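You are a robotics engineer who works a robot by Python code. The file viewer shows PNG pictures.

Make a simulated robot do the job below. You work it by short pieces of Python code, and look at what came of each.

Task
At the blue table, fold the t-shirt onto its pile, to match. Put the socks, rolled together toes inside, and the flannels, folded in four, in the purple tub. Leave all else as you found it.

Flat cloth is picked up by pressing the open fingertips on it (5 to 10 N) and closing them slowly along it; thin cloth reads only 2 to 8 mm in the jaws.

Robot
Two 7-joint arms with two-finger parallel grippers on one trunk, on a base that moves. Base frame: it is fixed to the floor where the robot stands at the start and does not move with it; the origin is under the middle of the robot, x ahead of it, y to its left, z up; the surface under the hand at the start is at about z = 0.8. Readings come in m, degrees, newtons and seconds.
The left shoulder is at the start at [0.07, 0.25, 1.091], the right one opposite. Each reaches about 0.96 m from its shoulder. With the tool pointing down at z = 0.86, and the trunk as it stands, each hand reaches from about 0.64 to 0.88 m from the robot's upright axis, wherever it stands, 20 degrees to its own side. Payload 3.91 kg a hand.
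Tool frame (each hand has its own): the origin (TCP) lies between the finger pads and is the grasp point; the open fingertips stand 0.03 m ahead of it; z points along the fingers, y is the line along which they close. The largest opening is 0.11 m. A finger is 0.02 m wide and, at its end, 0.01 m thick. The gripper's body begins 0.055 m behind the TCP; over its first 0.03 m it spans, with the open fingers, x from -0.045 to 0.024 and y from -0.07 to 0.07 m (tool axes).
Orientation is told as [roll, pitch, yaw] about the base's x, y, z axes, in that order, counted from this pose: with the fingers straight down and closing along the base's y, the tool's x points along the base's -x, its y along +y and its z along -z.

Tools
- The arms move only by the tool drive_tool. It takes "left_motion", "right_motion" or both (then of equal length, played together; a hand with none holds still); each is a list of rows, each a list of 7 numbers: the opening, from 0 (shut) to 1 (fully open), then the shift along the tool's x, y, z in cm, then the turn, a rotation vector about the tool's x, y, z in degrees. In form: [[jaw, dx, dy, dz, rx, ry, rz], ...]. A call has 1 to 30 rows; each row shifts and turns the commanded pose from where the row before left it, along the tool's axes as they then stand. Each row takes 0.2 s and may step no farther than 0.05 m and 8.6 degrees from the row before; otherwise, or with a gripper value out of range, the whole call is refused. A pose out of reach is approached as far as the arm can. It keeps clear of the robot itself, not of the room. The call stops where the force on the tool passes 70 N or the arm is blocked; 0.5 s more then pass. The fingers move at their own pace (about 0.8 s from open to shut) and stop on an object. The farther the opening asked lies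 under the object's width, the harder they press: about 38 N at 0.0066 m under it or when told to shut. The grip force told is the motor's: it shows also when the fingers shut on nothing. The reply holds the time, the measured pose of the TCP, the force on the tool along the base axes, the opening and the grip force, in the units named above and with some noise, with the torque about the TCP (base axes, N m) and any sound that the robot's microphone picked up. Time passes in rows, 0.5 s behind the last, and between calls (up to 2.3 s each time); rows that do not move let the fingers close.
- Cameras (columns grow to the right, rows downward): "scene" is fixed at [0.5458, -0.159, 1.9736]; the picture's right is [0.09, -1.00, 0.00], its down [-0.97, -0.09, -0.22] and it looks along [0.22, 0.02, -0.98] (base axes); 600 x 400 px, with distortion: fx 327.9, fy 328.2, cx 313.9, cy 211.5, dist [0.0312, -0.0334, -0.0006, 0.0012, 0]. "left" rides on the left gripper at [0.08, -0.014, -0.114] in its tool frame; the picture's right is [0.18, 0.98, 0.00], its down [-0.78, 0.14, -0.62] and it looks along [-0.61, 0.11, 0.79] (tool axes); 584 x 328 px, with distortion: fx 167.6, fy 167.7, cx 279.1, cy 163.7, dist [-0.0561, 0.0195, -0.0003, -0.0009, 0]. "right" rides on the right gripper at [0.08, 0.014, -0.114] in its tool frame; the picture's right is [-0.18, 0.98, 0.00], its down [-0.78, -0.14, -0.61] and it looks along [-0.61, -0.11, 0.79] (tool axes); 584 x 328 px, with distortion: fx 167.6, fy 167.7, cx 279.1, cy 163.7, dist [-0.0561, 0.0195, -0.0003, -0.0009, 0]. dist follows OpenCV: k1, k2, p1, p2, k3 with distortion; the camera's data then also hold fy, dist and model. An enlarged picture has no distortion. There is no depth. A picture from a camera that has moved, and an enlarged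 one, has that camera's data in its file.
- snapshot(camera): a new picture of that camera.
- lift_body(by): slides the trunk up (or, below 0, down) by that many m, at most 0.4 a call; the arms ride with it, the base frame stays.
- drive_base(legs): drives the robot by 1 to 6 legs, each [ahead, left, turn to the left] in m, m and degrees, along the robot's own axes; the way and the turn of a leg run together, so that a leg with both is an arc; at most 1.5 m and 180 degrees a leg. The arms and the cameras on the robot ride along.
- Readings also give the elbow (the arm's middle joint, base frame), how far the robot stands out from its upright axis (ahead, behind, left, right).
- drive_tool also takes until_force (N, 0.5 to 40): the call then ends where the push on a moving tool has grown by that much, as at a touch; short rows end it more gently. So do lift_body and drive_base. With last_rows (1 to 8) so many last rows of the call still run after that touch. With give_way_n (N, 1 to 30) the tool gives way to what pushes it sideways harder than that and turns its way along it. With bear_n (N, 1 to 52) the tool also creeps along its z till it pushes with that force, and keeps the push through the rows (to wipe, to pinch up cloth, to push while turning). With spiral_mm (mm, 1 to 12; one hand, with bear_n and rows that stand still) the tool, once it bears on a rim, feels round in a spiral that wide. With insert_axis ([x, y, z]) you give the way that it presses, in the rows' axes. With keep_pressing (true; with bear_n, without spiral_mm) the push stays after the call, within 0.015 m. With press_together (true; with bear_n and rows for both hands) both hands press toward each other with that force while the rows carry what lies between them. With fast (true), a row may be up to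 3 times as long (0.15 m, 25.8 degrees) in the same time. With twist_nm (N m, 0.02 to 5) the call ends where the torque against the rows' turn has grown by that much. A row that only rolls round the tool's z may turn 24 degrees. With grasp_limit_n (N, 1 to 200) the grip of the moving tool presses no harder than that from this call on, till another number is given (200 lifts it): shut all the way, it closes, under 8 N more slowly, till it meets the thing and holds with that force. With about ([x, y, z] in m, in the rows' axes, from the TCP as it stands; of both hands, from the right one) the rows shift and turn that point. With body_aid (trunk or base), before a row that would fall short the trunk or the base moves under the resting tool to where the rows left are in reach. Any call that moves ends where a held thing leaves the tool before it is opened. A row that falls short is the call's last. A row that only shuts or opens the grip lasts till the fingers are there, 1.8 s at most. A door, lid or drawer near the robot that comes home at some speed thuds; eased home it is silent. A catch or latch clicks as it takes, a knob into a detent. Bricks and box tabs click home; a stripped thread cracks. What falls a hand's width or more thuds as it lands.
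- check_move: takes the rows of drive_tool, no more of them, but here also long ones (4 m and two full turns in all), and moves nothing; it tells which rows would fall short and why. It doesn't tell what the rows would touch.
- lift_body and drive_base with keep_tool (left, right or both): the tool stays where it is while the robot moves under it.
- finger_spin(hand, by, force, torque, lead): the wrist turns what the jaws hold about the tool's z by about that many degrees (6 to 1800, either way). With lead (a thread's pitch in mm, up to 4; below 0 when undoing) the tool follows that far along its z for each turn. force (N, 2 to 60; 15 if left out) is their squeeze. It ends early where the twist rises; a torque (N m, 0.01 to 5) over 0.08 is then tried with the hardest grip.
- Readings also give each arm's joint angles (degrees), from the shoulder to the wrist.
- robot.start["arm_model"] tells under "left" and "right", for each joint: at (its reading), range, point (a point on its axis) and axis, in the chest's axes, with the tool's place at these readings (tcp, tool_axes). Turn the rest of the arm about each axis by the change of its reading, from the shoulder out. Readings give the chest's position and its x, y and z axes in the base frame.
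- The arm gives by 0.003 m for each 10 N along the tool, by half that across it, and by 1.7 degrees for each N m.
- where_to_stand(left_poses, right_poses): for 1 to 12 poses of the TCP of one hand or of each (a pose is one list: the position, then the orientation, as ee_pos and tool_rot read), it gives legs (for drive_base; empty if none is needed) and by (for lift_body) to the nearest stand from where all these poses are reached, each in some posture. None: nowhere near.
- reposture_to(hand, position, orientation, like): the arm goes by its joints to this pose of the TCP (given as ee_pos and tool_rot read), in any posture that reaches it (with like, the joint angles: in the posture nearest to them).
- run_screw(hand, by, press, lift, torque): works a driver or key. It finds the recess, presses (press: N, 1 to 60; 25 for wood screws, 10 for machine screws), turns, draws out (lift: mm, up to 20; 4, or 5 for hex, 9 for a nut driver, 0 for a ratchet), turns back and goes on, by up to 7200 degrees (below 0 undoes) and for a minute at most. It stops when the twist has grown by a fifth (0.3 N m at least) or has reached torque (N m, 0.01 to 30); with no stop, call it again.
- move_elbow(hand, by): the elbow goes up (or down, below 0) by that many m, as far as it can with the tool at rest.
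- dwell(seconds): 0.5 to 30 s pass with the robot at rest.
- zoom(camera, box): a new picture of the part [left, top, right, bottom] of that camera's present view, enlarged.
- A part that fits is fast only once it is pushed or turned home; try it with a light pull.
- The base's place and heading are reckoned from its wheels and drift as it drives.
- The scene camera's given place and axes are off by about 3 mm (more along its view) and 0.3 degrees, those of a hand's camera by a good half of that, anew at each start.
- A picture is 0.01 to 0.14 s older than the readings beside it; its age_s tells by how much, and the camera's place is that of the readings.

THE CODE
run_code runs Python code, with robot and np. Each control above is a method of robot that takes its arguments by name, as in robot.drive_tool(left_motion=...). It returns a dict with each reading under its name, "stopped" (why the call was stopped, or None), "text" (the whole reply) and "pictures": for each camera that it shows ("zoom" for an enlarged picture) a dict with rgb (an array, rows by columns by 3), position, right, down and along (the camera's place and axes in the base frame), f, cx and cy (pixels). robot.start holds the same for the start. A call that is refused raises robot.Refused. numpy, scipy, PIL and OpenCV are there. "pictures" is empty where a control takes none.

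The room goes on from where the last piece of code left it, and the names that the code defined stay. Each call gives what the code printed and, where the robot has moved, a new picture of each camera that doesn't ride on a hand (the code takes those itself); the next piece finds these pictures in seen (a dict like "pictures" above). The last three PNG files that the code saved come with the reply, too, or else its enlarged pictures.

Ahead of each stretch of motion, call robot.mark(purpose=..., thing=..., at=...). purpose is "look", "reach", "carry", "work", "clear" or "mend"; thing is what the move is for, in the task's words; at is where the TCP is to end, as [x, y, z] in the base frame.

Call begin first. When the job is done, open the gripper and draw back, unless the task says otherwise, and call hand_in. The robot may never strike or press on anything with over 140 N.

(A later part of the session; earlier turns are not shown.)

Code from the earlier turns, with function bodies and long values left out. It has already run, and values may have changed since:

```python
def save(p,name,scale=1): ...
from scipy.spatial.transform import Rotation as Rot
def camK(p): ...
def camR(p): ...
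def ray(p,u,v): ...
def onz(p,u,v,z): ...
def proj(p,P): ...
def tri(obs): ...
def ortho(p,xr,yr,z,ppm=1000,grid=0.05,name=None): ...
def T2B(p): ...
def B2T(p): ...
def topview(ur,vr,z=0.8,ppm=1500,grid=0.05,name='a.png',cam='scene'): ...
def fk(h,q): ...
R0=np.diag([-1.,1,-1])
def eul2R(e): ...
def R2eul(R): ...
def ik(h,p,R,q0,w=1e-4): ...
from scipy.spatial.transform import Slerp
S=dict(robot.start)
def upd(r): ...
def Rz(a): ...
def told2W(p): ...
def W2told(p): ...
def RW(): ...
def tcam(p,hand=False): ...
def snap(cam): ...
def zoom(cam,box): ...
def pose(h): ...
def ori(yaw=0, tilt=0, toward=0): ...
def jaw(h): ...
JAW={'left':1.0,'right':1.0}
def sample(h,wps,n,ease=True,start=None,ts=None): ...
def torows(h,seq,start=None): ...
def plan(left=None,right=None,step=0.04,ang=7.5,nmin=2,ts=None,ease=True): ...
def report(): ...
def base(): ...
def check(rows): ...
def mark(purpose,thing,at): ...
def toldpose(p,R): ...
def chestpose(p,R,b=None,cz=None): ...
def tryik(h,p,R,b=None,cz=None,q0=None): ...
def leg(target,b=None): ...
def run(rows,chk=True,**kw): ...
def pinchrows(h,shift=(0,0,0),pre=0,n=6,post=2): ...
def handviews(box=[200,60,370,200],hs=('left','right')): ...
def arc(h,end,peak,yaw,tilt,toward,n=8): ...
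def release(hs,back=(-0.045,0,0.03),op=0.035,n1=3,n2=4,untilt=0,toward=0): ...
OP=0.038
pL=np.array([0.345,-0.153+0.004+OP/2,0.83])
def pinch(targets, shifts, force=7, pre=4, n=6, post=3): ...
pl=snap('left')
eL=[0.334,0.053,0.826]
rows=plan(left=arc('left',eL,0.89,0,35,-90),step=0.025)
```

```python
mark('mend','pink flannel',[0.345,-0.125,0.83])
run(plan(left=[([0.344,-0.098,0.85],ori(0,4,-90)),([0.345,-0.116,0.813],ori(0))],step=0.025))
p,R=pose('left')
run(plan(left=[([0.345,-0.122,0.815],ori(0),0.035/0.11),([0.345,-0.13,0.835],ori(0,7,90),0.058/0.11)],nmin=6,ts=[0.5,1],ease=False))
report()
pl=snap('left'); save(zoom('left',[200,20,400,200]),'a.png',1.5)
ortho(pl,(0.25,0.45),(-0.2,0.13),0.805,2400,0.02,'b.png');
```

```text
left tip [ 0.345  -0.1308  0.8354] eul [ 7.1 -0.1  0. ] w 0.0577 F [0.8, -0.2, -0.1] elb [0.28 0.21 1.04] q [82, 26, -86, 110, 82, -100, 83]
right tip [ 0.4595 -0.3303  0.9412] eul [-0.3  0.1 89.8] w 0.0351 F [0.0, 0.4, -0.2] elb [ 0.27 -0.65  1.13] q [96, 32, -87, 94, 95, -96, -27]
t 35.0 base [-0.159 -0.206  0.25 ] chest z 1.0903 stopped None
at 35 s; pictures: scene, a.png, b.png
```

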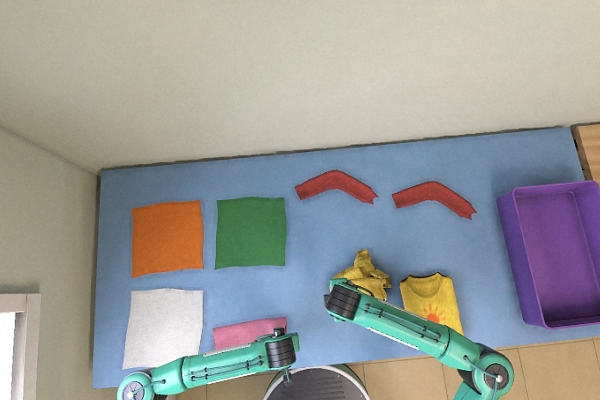

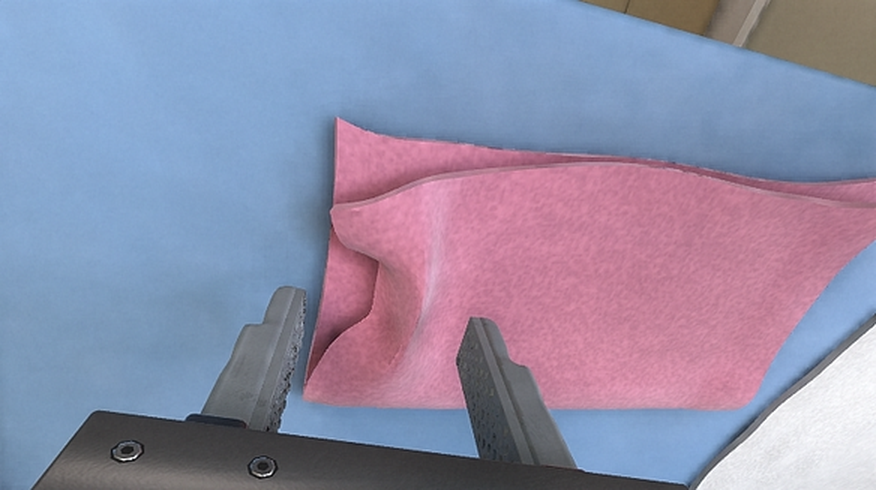

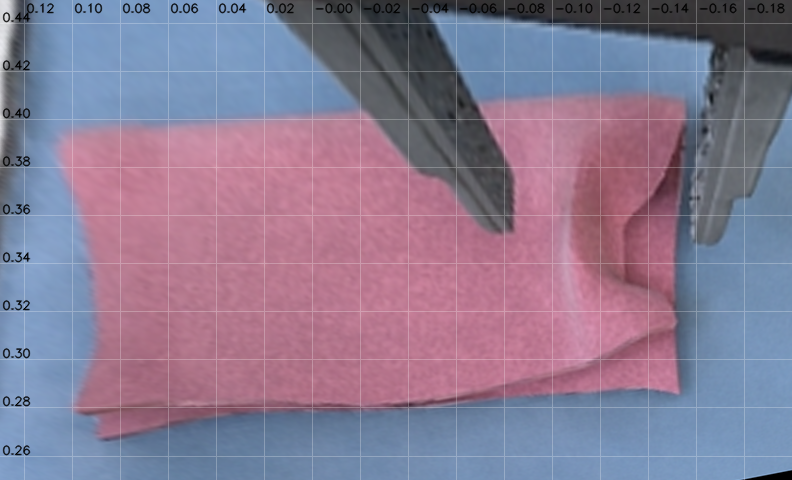

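```python
def pinchseq(h,inward,n=8,pre=4,post=3,dtilt=0,wend=0.008):
    # inner finger (on the side 'inward', azimuth in deg) stays in place while the outer one sweeps in
    p,R=pose(h); w0=JAW[h]*0.11; a=np.radians(inward); d=np.array([np.cos(a),np.sin(a),0])
    y=R[:,1]*np.sign(R[:,1]@d); Pin=p+y*w0/2; seq=[(p,R,JAW[h])]*pre
    for i in range(1,n+1):
        s=i/n; w=w0*(1-s); Q=ori(0,dtilt*s,inward)@R0
        seq.append((Pin-(Q@y)*max(w,wend)/2,Q@R,w/0.11))
    seq+= [seq[-1]]*post
    return torows(h,seq)
mark('mend','pink flannel',[0.343,-0.105,0.805])
run(plan(left=[([0.343,-0.1275,0.812],)],step=0.015))
rows=pinchseq('left',90,dtilt=3)
run({'left':rows[:4]},chk=False,bear_n=9); report(); save(zoom('left',[200,60,360,180]),'a.png',1.5)
run({'left':rows[4:8]},chk=False,bear_n=9); report(); save(zoom('left',[200,60,360,180]),'b.png',1.5)
```

```text
left tip [ 0.3436 -0.126   0.8031] eul [ 6.7 -0.2  0. ] w 0.0577 F [0.1, -0.5, 8.5] elb [0.27 0.21 1.02] q [80, 27, -88, 110, 79, -97, 83]
right tip [ 0.4591 -0.3304  0.9415] eul [-0.3  0.1 89.8] w 0.0351 F [0.0, 0.5, -0.4] elb [ 0.27 -0.65  1.13] q [96, 32, -87, 94, 95, -96, -27]
t 36.9 base [-0.159 -0.206  0.25 ] chest z 1.0904 stopped None
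left tip [ 0.3432 -0.1123  0.8018] eul [ 8.4 -0.1 -0.2] w 0.0275 F [1.6, -2.8, 6.4] elb [0.27 0.22 1.03] q [80, 28, -89, 111, 79, -98, 82]
right tip [ 0.4594 -0.3305  0.9414] eul [-0.3  0.1 89.8] w 0.0351 F [0.0, 0.7, -0.2] elb [ 0.27 -0.65  1.13] q [96, 32, -87, 94, 95, -96, -27]
t 38.4 base [-0.159 -0.206  0.25 ] chest z 1.0903 stopped None
at 38 s; pictures: scene, a.png, b.png
```

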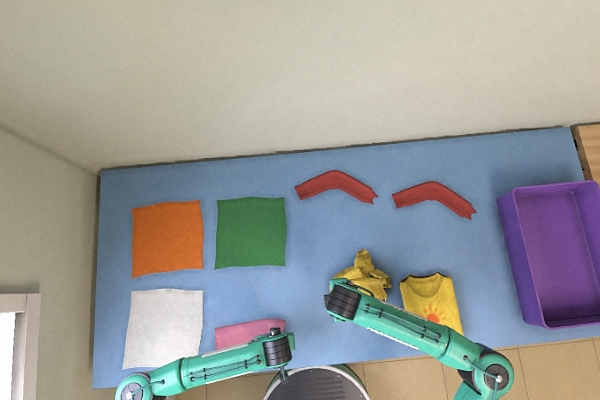

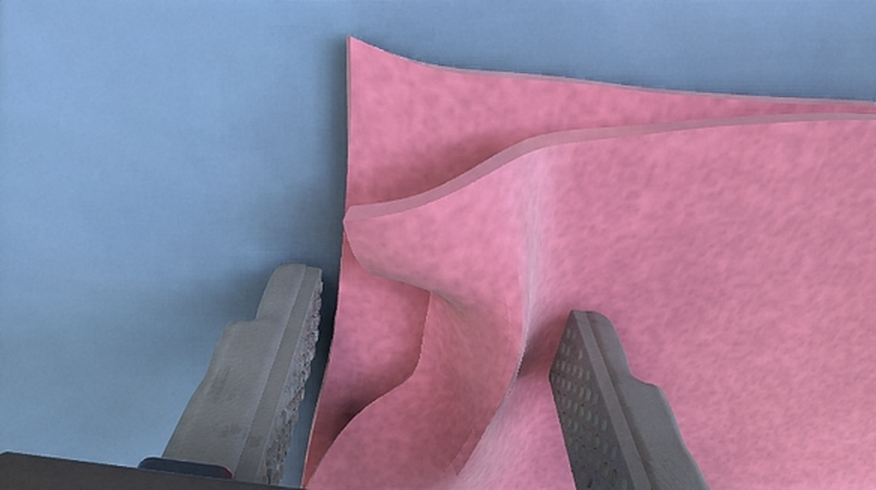

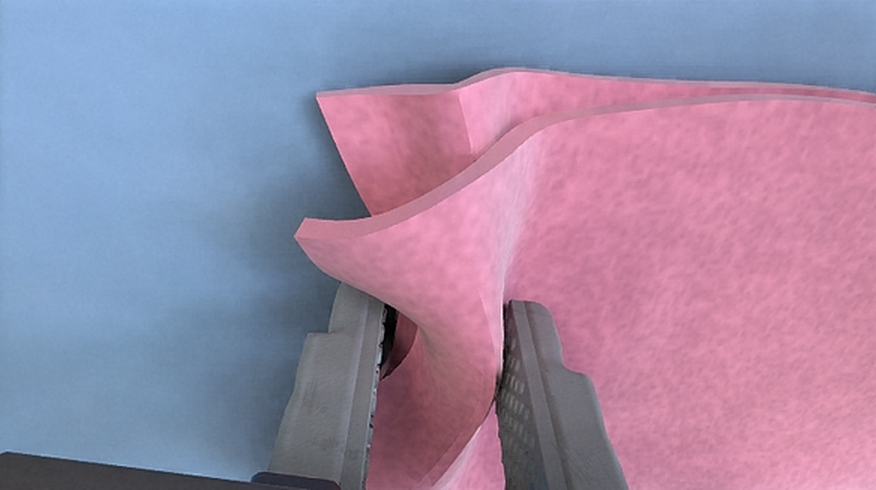

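```python
run({'left':rows[8:]},chk=False,bear_n=9); report(); print(S['left_finger_force']); save(zoom('left',[200,60,360,180]),'a.png',1.5)
pl=snap('left');ortho(pl,(0.25,0.45),(-0.2,0.13),0.805,2400,0.02,'b.png');
```

```text
left tip [ 0.343  -0.1018  0.8035] eul [ 9.8  0.  -0.2] w 0.0078 F [0.9, -1.5, 9.1] elb [0.27 0.23 1.03] q [80, 29, -89, 111, 79, -99, 82]
right tip [ 0.4592 -0.3305  0.9413] eul [-0.3  0.1 89.8] w 0.0351 F [-0.2, 0.5, -0.1] elb [ 0.27 -0.65  1.13] q [96, 32, -87, 94, 95, -96, -27]
t 39.9 base [-0.159 -0.206  0.25 ] chest z 1.0903 stopped None
29.4
at 40 s; pictures: scene, a.png, b.png
```

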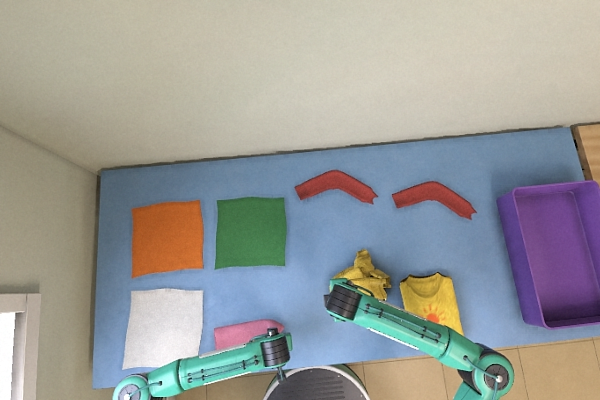

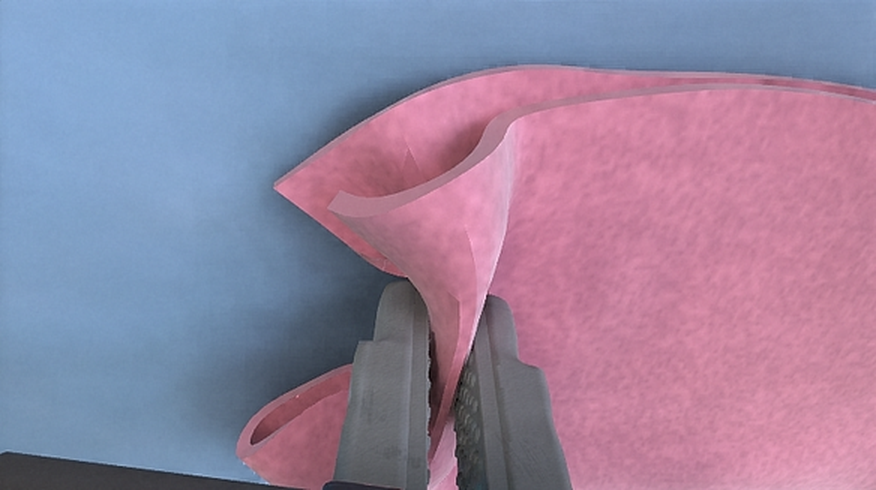

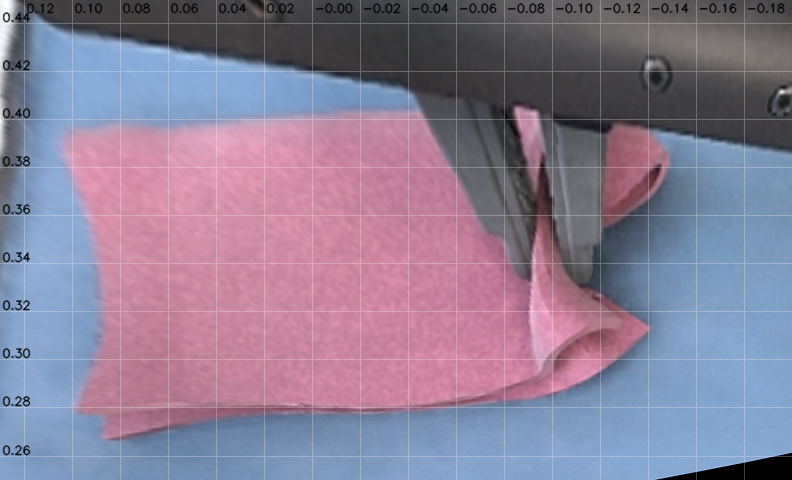

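```python
def arc(h,end,peak,Rend,n=8):
    p0,Ra=pose(h); end=np.array(end,float); w=[]; sl=Slerp([0,1],Rot.from_matrix([Ra,Rend]))
    for i in range(1,n+1):
        s=i/n; a=np.pi*s; f=0.6*(0.5-0.5*np.cos(a))+0.4*s
        p=p0+(end-p0)*f; p[2]=p0[2]+(end[2]-p0[2])*s+(peak-0.5*(p0[2]+end[2]))*np.sin(a)
        w.append((p,sl(s).as_matrix()))
    return w
eL=[0.334,0.042,0.83]
mark('work','pink flannel',eL)
rows=plan(left=arc('left',eL,0.88,ori(0,35,-90)),step=0.025)
print(len(rows['left']),check(rows))
run(rows); report()
pl=snap('left'); save(zoom('left',[180,40,400,200]),'a.png',1.5)
q,raw=topview((0.22,0.5),(-0.2,0.13),z=0.806,ppm=2400,grid=0.02,name='c.png')
```

```text
12 every row is in reach
left tip [0.3335 0.0427 0.8273] eul [-35.    0.1   0. ] w 0.0075 F [-0.5, 0.0, 0.8] elb [0.06 0.42 1.03] q [63, 70, -71, 116, 106, -64, 39]
right tip [ 0.4596 -0.329   0.9411] eul [-0.3  0.1 89.8] w 0.0351 F [-0.2, 0.2, -0.2] elb [ 0.27 -0.65  1.13] q [96, 32, -87, 94, 95, -96, -27]
t 43.4 base [-0.159 -0.206  0.25 ] chest z 1.0904 stopped None
at 43 s; pictures: scene, a.png, c.png
```

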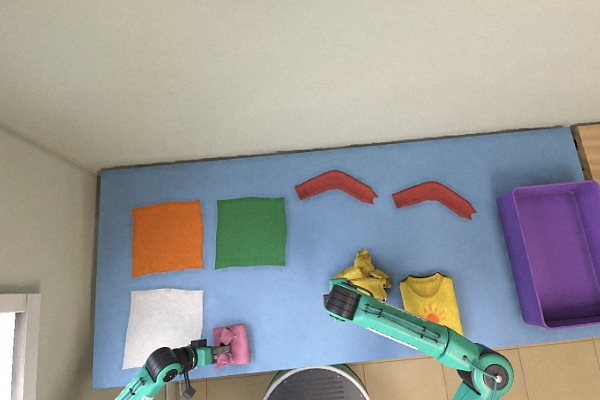

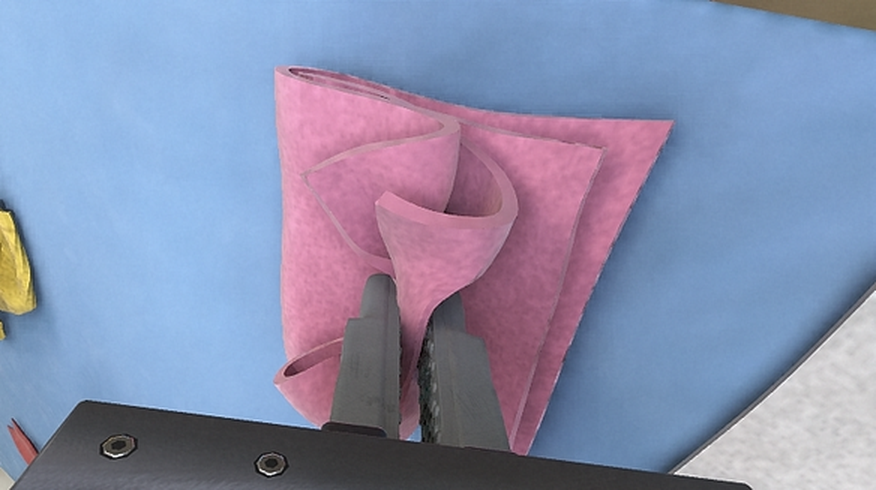

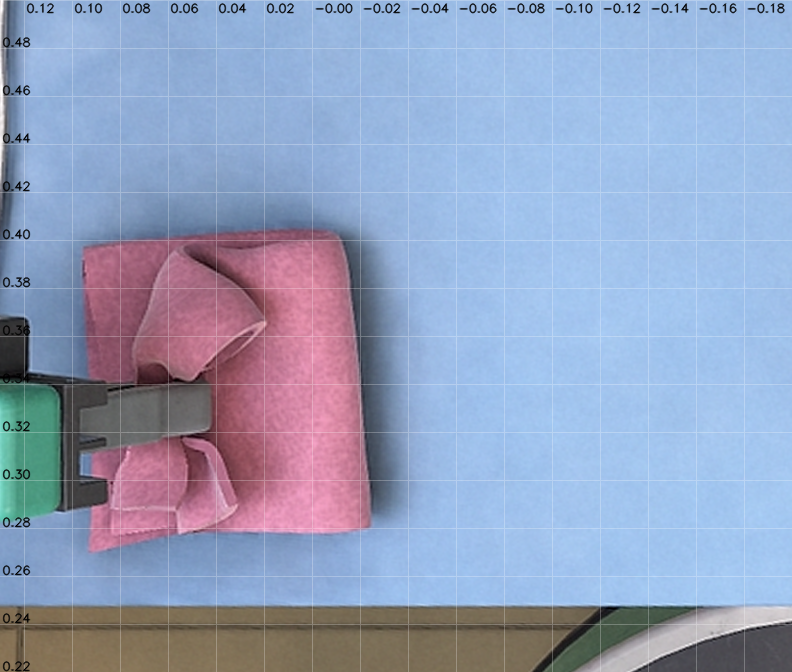

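```python
mark('clear','pink flannel',[0.334,0.115,0.85])
j=0.024/0.11
rows=plan(left=[([0.334,0.045,0.828],ori(0,35,-90),j),([0.334,0.05,0.828],ori(0,34,-90),j),([0.334,0.085,0.826],ori(0,22,-90)),([0.334,0.112,0.83],ori(0,12,-90)),([0.345,0.122,0.86],ori(0,6,-90))],ts=[0.15,0.3,0.55,0.8,1],nmin=12,ease=False)
run(rows); report()
pl=snap('left'); save(zoom('left',[120,40,360,220]),'a.png',1.5)
q,raw=topview((0.22,0.5),(-0.2,0.13),z=0.806,ppm=2400,grid=0.02,name='c.png')
```

```text
left tip [0.3445 0.1219 0.8614] eul [-5.9  0.1  0.1] w 0.0235 F [0.1, -0.2, -0.2] elb [0.08 0.41 1.05] q [74, 67, -72, 117, 90, -91, 49]
right tip [ 0.4595 -0.3288  0.9412] eul [-0.3  0.1 89.8] w 0.0351 F [-0.2, 0.2, -0.1] elb [ 0.27 -0.65  1.13] q [96, 32, -87, 94, 95, -96, -27]
t 46.4 base [-0.159 -0.206  0.25 ] chest z 1.0904 stopped None
at 46 s; pictures: scene, a.png, c.png
```

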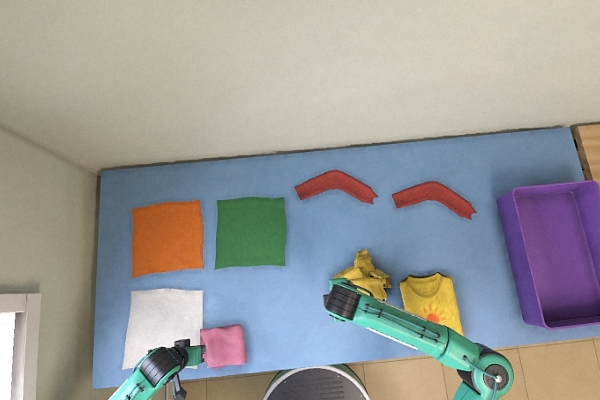

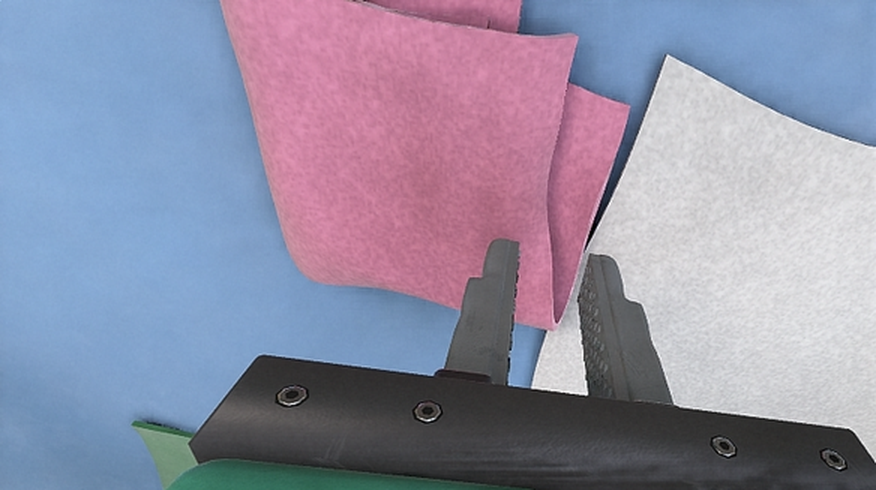

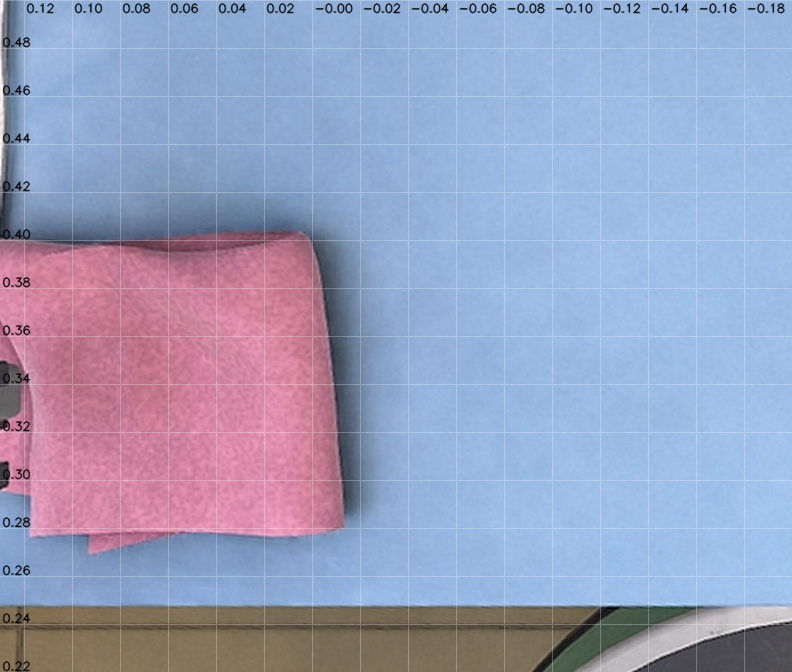

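```python
pl=snap('left'); save(pl,'a.png',1.7)
z=zoom('left',[140,0,380,170]); ortho(z,(0.25,0.43),(-0.04,0.2),0.81,3500,0.02,'b.png');
q,raw=topview((0.25,0.43),(-0.04,0.2),z=0.81,ppm=3500,grid=0.02,name='c.png')
```

```text
at 46 s; pictures: a.png, b.png, c.png
```

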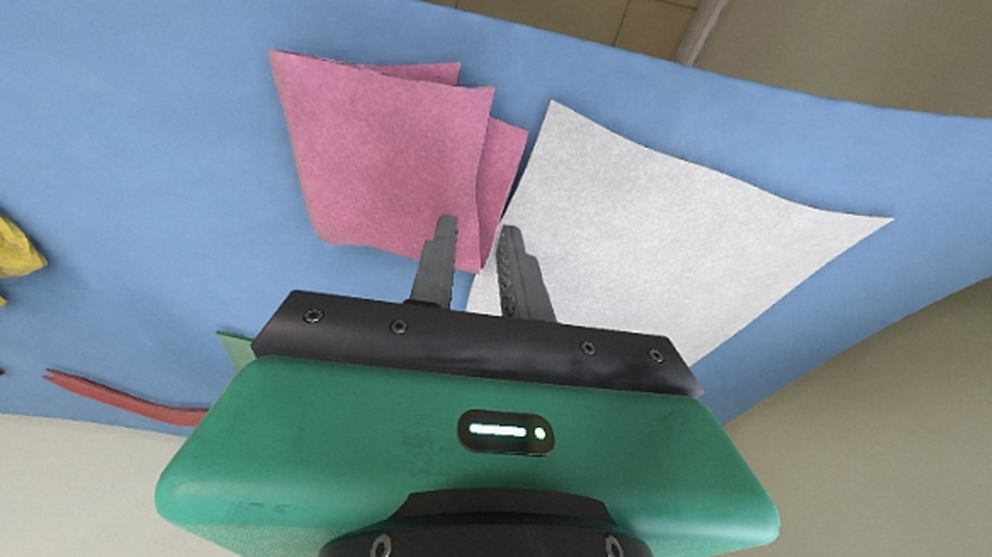

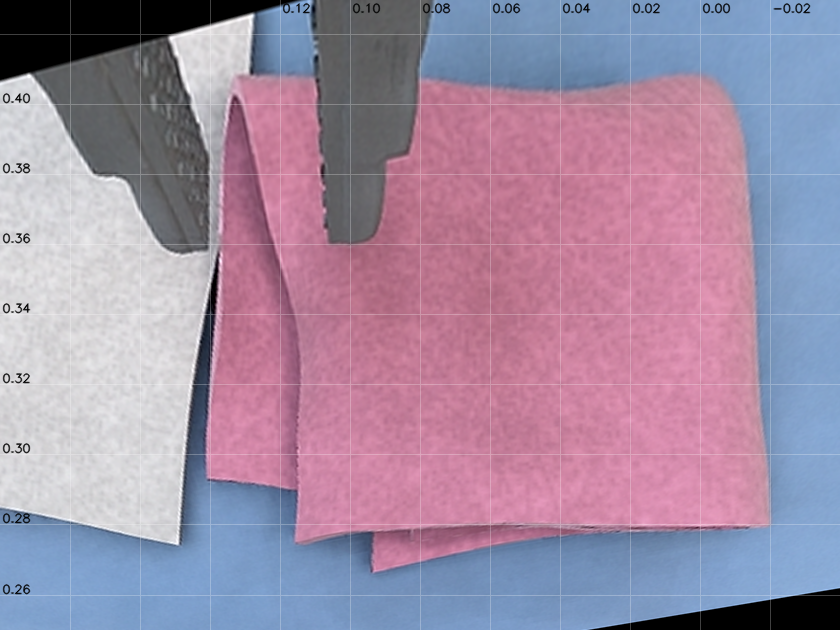

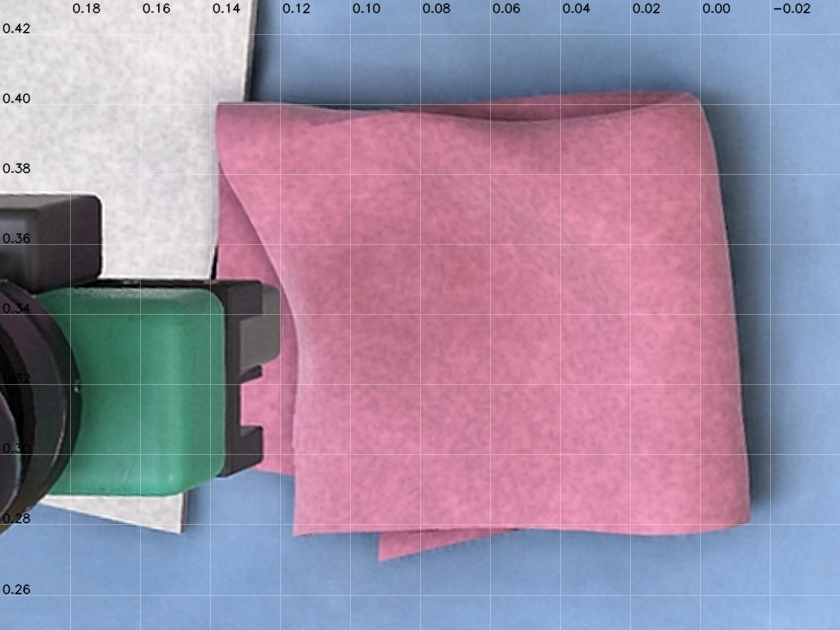

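```python
mark('mend','pink flannel',[0.325,0.107,0.803])
run(plan(left=[([0.328,0.118,0.83],ori(0,5,-90),0.03/0.11),([0.326,0.118,0.81],)],step=0.02))
run({'left':pinchseq('left',-90,n=6,pre=4,post=3,wend=0.006)},chk=False,bear_n=7); report(); print(S['left_finger_force'])
save(zoom('left',[180,40,380,190]),'a.png',1.5)
```

```text
left tip [0.3267 0.1058 0.8067] eul [-4.9 -0.1  0.2] w 0.0038 F [-0.5, 1.5, 7.8] elb [0.08 0.41 1.03] q [70, 66, -77, 120, 83, -85, 53]
right tip [ 0.4593 -0.3292  0.9412] eul [-0.3  0.1 89.8] w 0.0351 F [0.0, 0.3, -0.1] elb [ 0.27 -0.65  1.13] q [96, 32, -87, 94, 95, -96, -28]
t 50.9 base [-0.159 -0.206  0.25 ] chest z 1.0906 stopped None
38.0
at 51 s; pictures: scene, a.png
```

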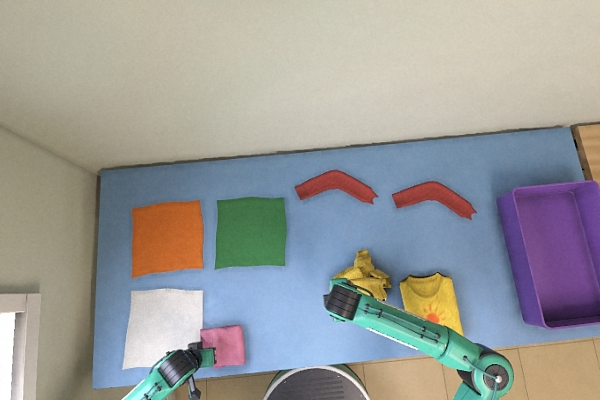

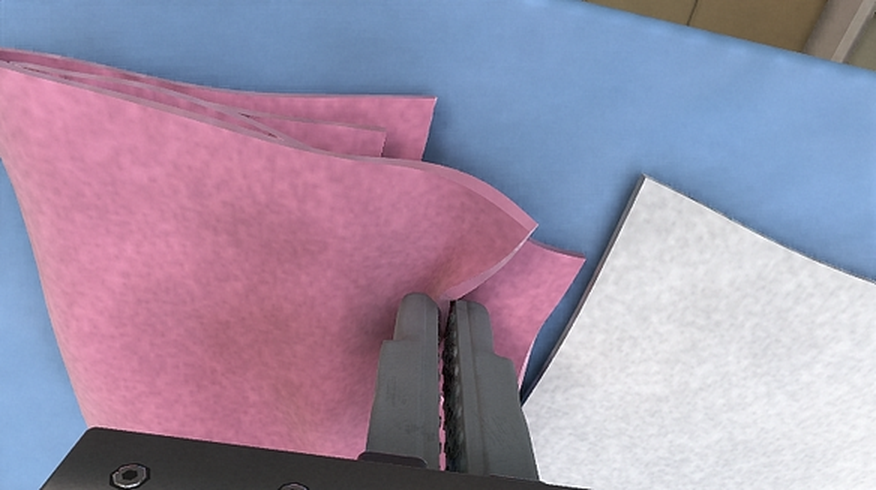

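```python
mark('mend','pink flannel',[0.327,0.075,0.82])
run(plan(left=[([0.327,0.098,0.83],ori(0,8,-90)),([0.327,0.075,0.86],ori(0,12,-90))],step=0.02)); report()
save(zoom('left',[160,40,400,220]),'a.png',1.5)
q,raw=topview((0.25,0.43),(-0.06,0.2),z=0.81,ppm=3000,grid=0.02,name='c.png')
```

```text
left tip [0.3265 0.0743 0.8575] eul [-11.9  -0.3  -0.2] w 0.0026 F [0.1, -0.1, -0.3] elb [0.09 0.4  1.04] q [73, 66, -72, 121, 92, -85, 54]
right tip [ 0.4596 -0.3291  0.9413] eul [-0.3  0.1 89.8] w 0.0351 F [-0.2, 0.2, -0.2] elb [ 0.27 -0.65  1.13] q [96, 32, -87, 94, 95, -96, -27]
t 52.1 base [-0.159 -0.206  0.25 ] chest z 1.0906 stopped None
at 52 s; pictures: scene, a.png, c.png
```

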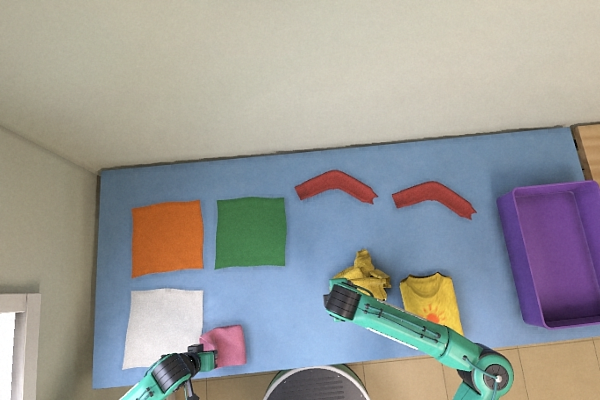

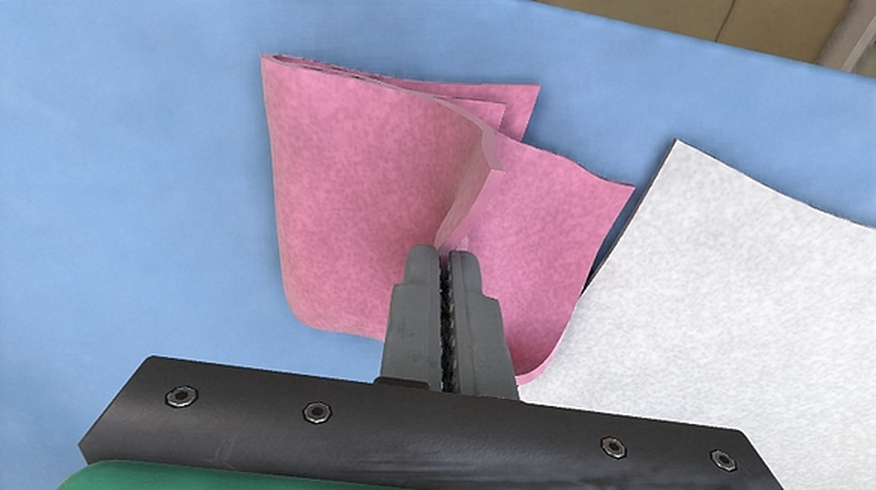

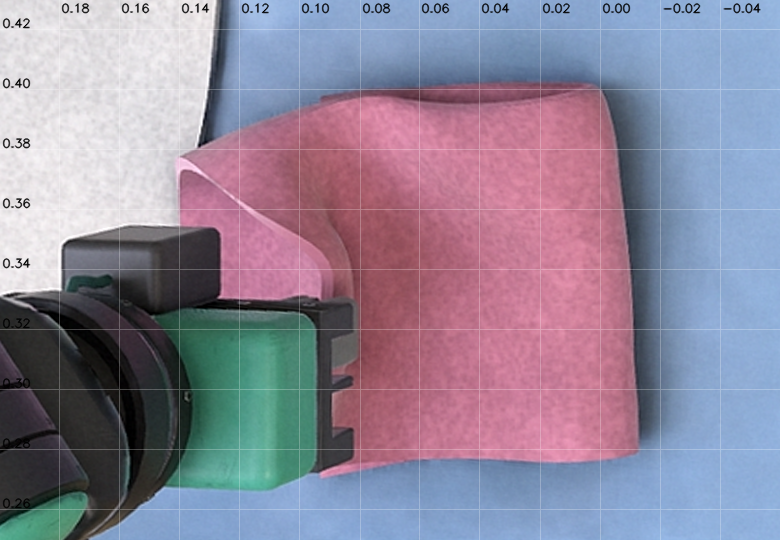

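```python
rows=plan(left=[([0.327,0.035,0.897],ori(0,8,-90)),([0.327,-0.01,0.908],ori(0,0,-90)),([0.327,-0.04,0.897],ori(0,0,-90))],step=0.025)
run(rows); report()
save(zoom('left',[160,40,400,220]),'a.png',1.5)
save(snap('right'),'b.png',1.5)
```

```text
left tip [ 0.3274 -0.0389  0.8962] eul [-0.3  0.2 -0. ] w 0.0026 F [0.1, -0.1, -0.1] elb [0.21 0.31 1.05] q [82, 44, -76, 120, 89, -100, 76]
right tip [ 0.4596 -0.3295  0.9411] eul [-0.3  0.1 89.8] w 0.0351 F [0.0, 0.1, -0.5] elb [ 0.27 -0.65  1.13] q [96, 32, -87, 94, 95, -96, -27]
t 54.9 base [-0.159 -0.206  0.25 ] chest z 1.0902 stopped None
at 55 s; pictures: scene, a.png, b.png
```

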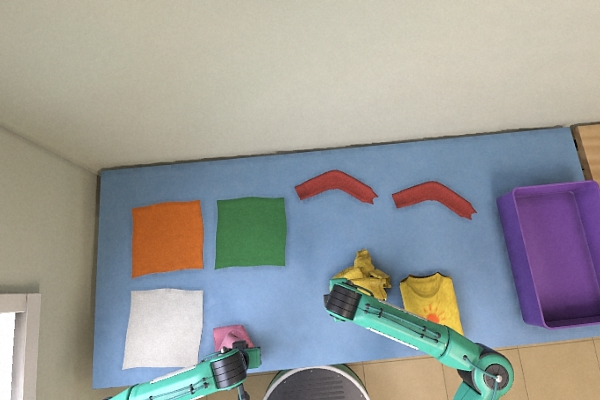

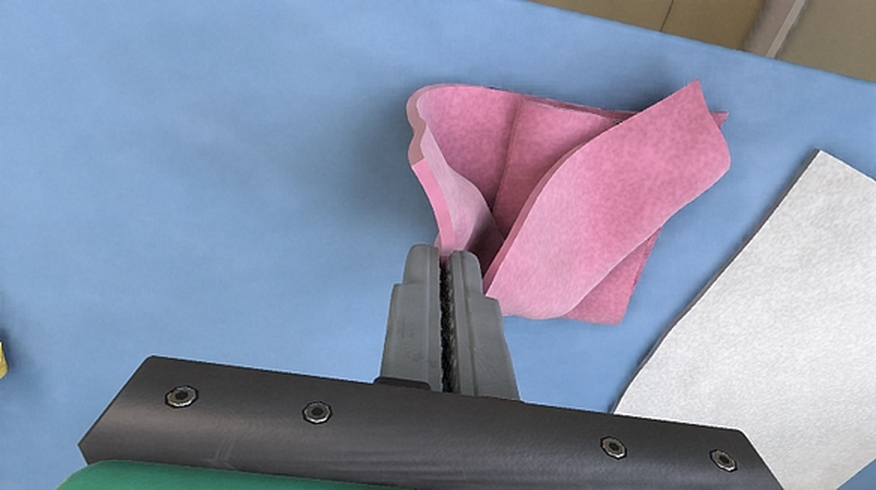

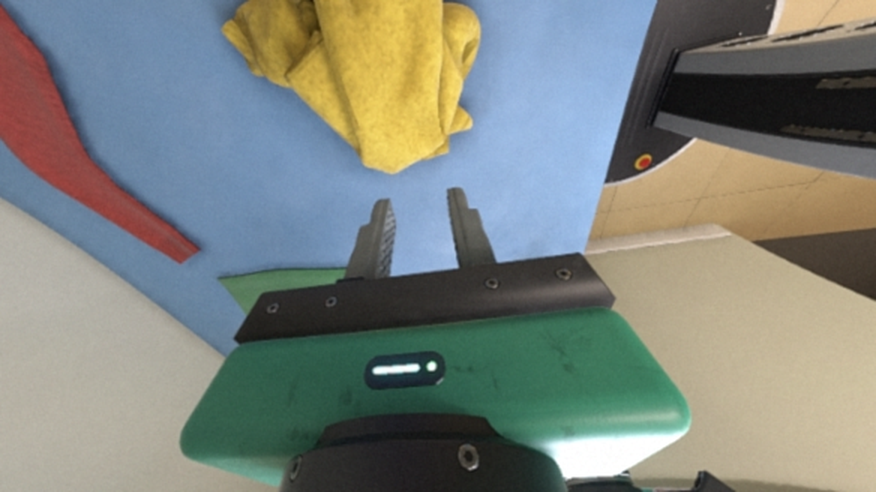

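```python
rows=plan(left=[([0.327,0.0,0.897],ori(0,6,-90)),([0.327,0.045,0.872],ori(0,18,-90)),([0.327,0.079,0.825],ori(0,32,-90))],step=0.022)
run(rows); report()
save(zoom('left',[160,40,400,220]),'a.png',1.5)
q,raw=topview((0.25,0.43),(-0.06,0.2),z=0.81,ppm=3000,grid=0.02,name='c.png')
```

```text
left tip [0.3271 0.0791 0.8259] eul [-31.6  -0.3   0.3] w 0.0026 F [-0.3, -0.5, 1.4] elb [0.03 0.43 1.03] q [61, 73, -68, 117, 104, -67, 36]
right tip [ 0.4595 -0.3289  0.9411] eul [-0.3  0.1 89.8] w 0.0351 F [-0.2, 0.2, -0.4] elb [ 0.27 -0.65  1.13] q [96, 32, -87, 94, 95, -96, -28]
t 58.1 base [-0.159 -0.206  0.25 ] chest z 1.0902 stopped None
at 58 s; pictures: scene, a.png, c.png
```

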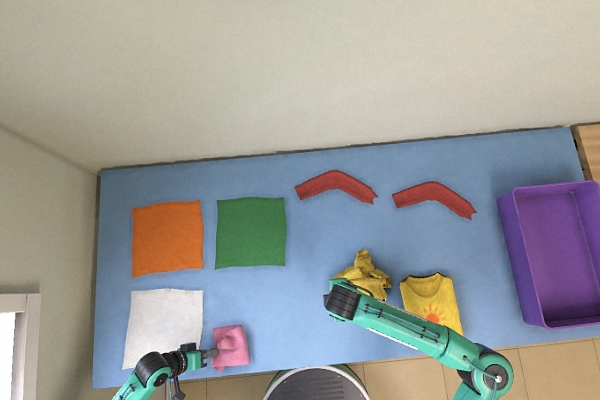

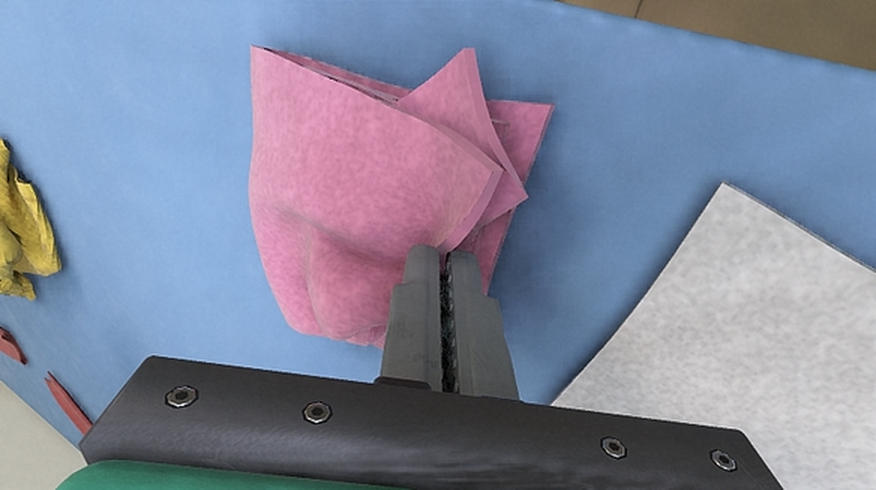

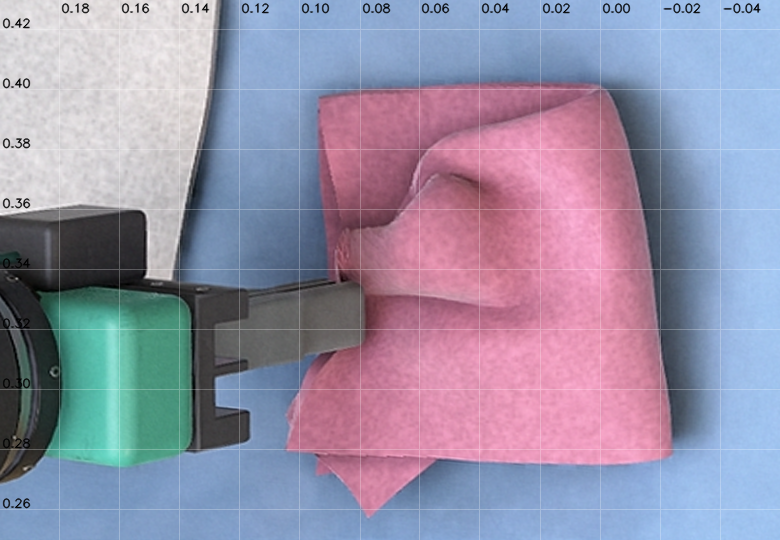

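```python
mark('mend','pink flannel',[0.338,-0.15,0.812])
rows=plan(left=[([0.33,0.04,0.88],ori(0,18,-90)),([0.335,-0.02,0.905],ori(0,4,-90)),([0.338,-0.095,0.875],ori(0,6,90)),([0.338,-0.152,0.818],ori(0,14,90))],step=0.028)
print(check(rows))
run(rows); report()
save(zoom('left',[200,30,460,220]),'a.png',1.5)
pl=snap('left');ortho(pl,(0.25,0.45),(-0.2,0.13),0.808,2400,0.02,'b.png');
```

```text
every row is in reach
left tip [ 0.337  -0.1523  0.8184] eul [13.5  0.2 -0.2] w 0.0026 F [0.4, 0.1, -0.5] elb [0.3  0.16 1.06] q [86, 20, -94, 107, 84, -99, 87]
right tip [ 0.4597 -0.3306  0.9411] eul [-0.3  0.1 89.8] w 0.0351 F [-0.3, 0.1, -0.1] elb [ 0.27 -0.65  1.12] q [96, 32, -87, 94, 95, -96, -27]
t 62.5 base [-0.159 -0.206  0.25 ] chest z 1.0886 stopped None
at 63 s; pictures: scene, a.png, b.png
```

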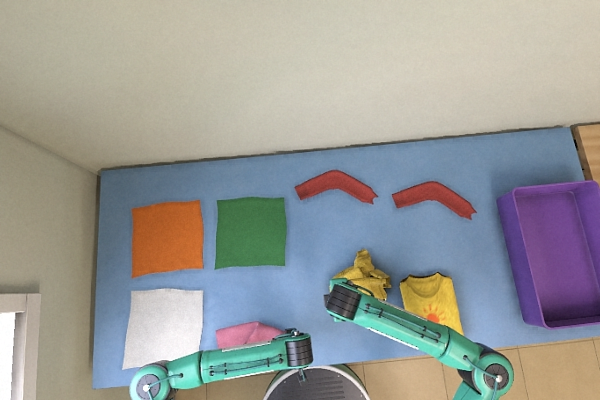

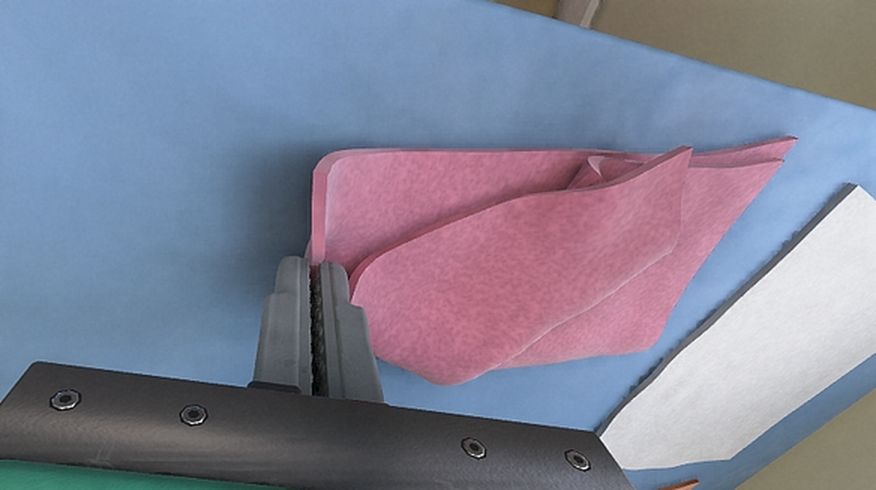

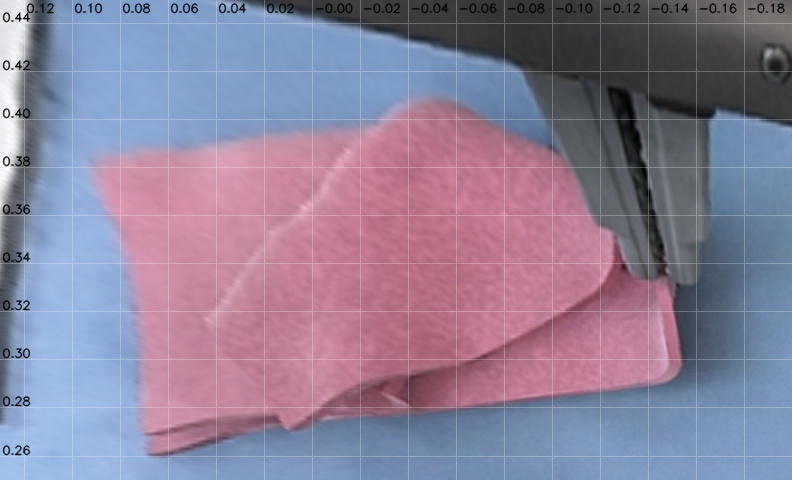

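```python
mark('mend','pink flannel',[0.30,0.0,0.86])
j=0.03/0.11
rows=plan(left=[([0.337,-0.158,0.82],ori(0,14,90),j),([0.337,-0.163,0.85],ori(0,10,90)),([0.32,-0.08,0.885],ori(-5,0,90)),([0.30,0.01,0.87],ori(-10))],ts=[0.2,0.4,0.7,1],nmin=12)
run(rows); report()
pl=snap('left'); save(pl,'a.png',1.7)
ortho(pl,(0.23,0.45),(-0.2,0.13),0.81,2400,0.02,'b.png');
q,raw=topview((0.23,0.45),(-0.2,0.13),z=0.81,ppm=2400,grid=0.02,name='c.png')
```

```text
left tip [0.3    0.0106 0.8709] eul [ 0.2  0.  -9.9] w 0.0304 F [0.4, -0.2, -0.1] elb [0.17 0.36 1.08] q [87, 54, -86, 127, 89, -93, 63]
right tip [ 0.4597 -0.3298  0.9413] eul [-0.3  0.1 89.8] w 0.0351 F [-0.2, 0.3, -0.6] elb [ 0.27 -0.65  1.12] q [96, 32, -87, 94, 95, -96, -27]
t 65.7 base [-0.159 -0.206  0.25 ] chest z 1.0888 stopped None
at 66 s; pictures: scene, a.png, b.png, c.png
```

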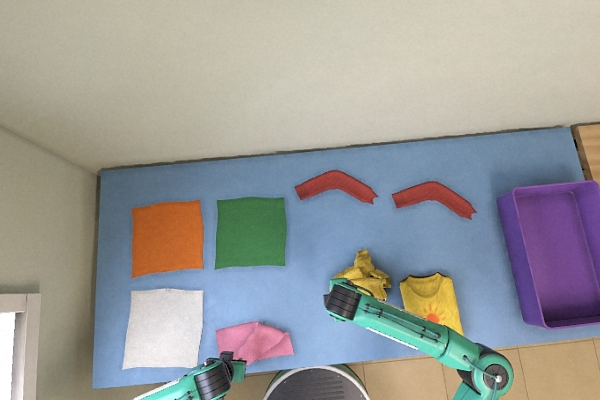

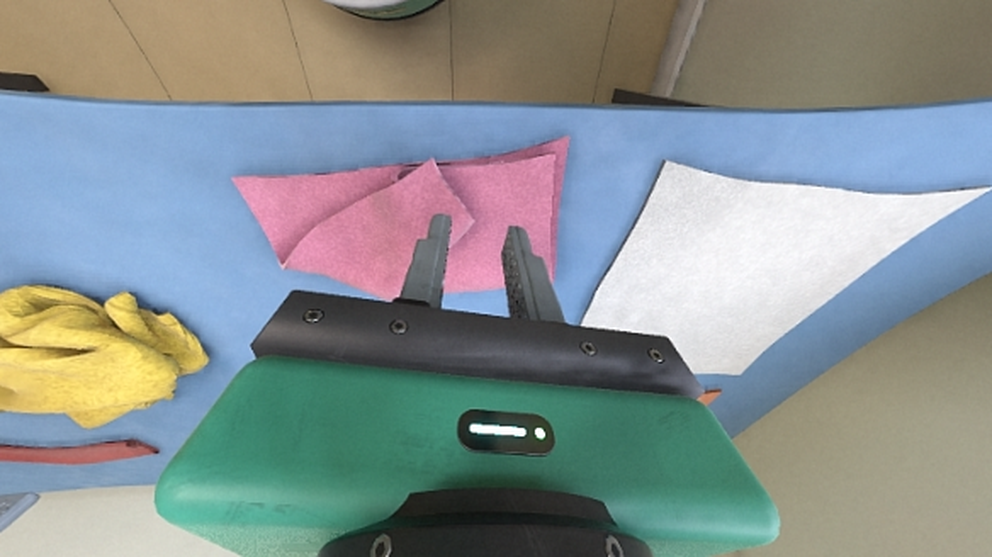

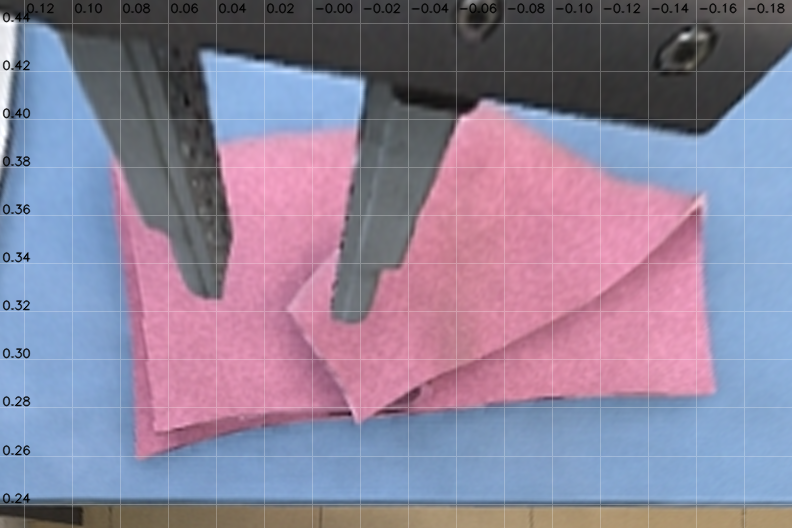

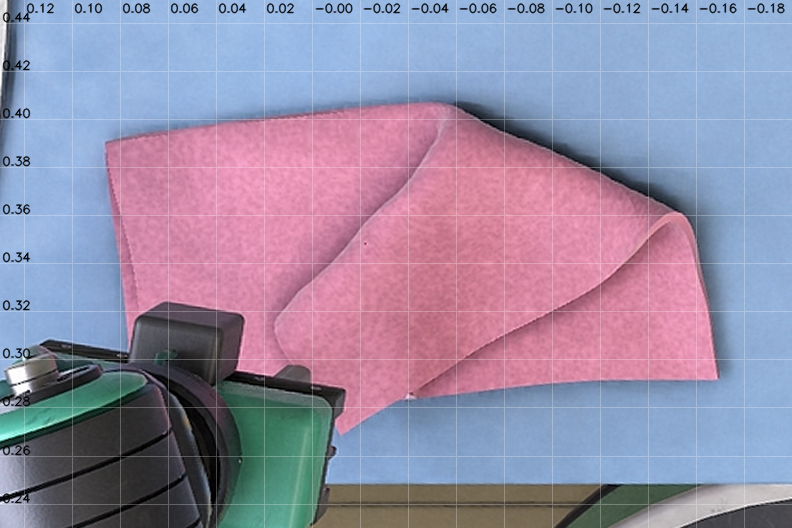

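```python
mark('mend','pink flannel',[0.298,-0.017,0.812])
run(plan(left=[([0.298,-0.015,0.84],ori(-52)),([0.298,-0.017,0.82],ori(-55))],step=0.02))
run({'left':pinchseq('left',35,n=6,pre=4,post=3,wend=0.006)},chk=False,bear_n=5); report(); print(S['left_finger_force'])
save(zoom('left',[180,40,380,190]),'a.png',1.5)
run(plan(left=[([0.315,-0.025,0.845],ori(-48)),([0.335,-0.06,0.88],ori(-30))],step=0.025)); report()
save(zoom('left',[150,20,430,220]),'b.png',1.5)
```

```text
left tip [ 0.3077 -0.0103  0.8142] eul [ -0.1   0.1 -55.4] w 0.0035 F [-1.3, -1.0, 5.1] elb [0.18 0.34 1.05] q [81, 50, -89, 124, 82, -88, 19]
right tip [ 0.4593 -0.3298  0.9415] eul [-0.3  0.1 89.8] w 0.0351 F [-0.3, 0.2, -0.4] elb [ 0.27 -0.65  1.13] q [95, 32, -87, 94, 94, -95, -27]
t 71.0 base [-0.159 -0.206  0.25 ] chest z 1.0925 stopped None
37.9
left tip [ 0.3354 -0.0604  0.8778] eul [  0.2  -0.1 -29.8] w 0.0035 F [0.2, -0.3, 0.0] elb [0.23 0.29 1.07] q [86, 41, -84, 118, 88, -94, 47]
right tip [ 0.4596 -0.3299  0.9414] eul [-0.3  0.1 89.8] w 0.0351 F [-0.5, 0.5, -0.3] elb [ 0.27 -0.65  1.13] q [95, 32, -87, 94, 94, -95, -27]
t 72.4 base [-0.159 -0.206  0.25 ] chest z 1.0925 stopped None
at 73 s; pictures: scene, a.png, b.png
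```

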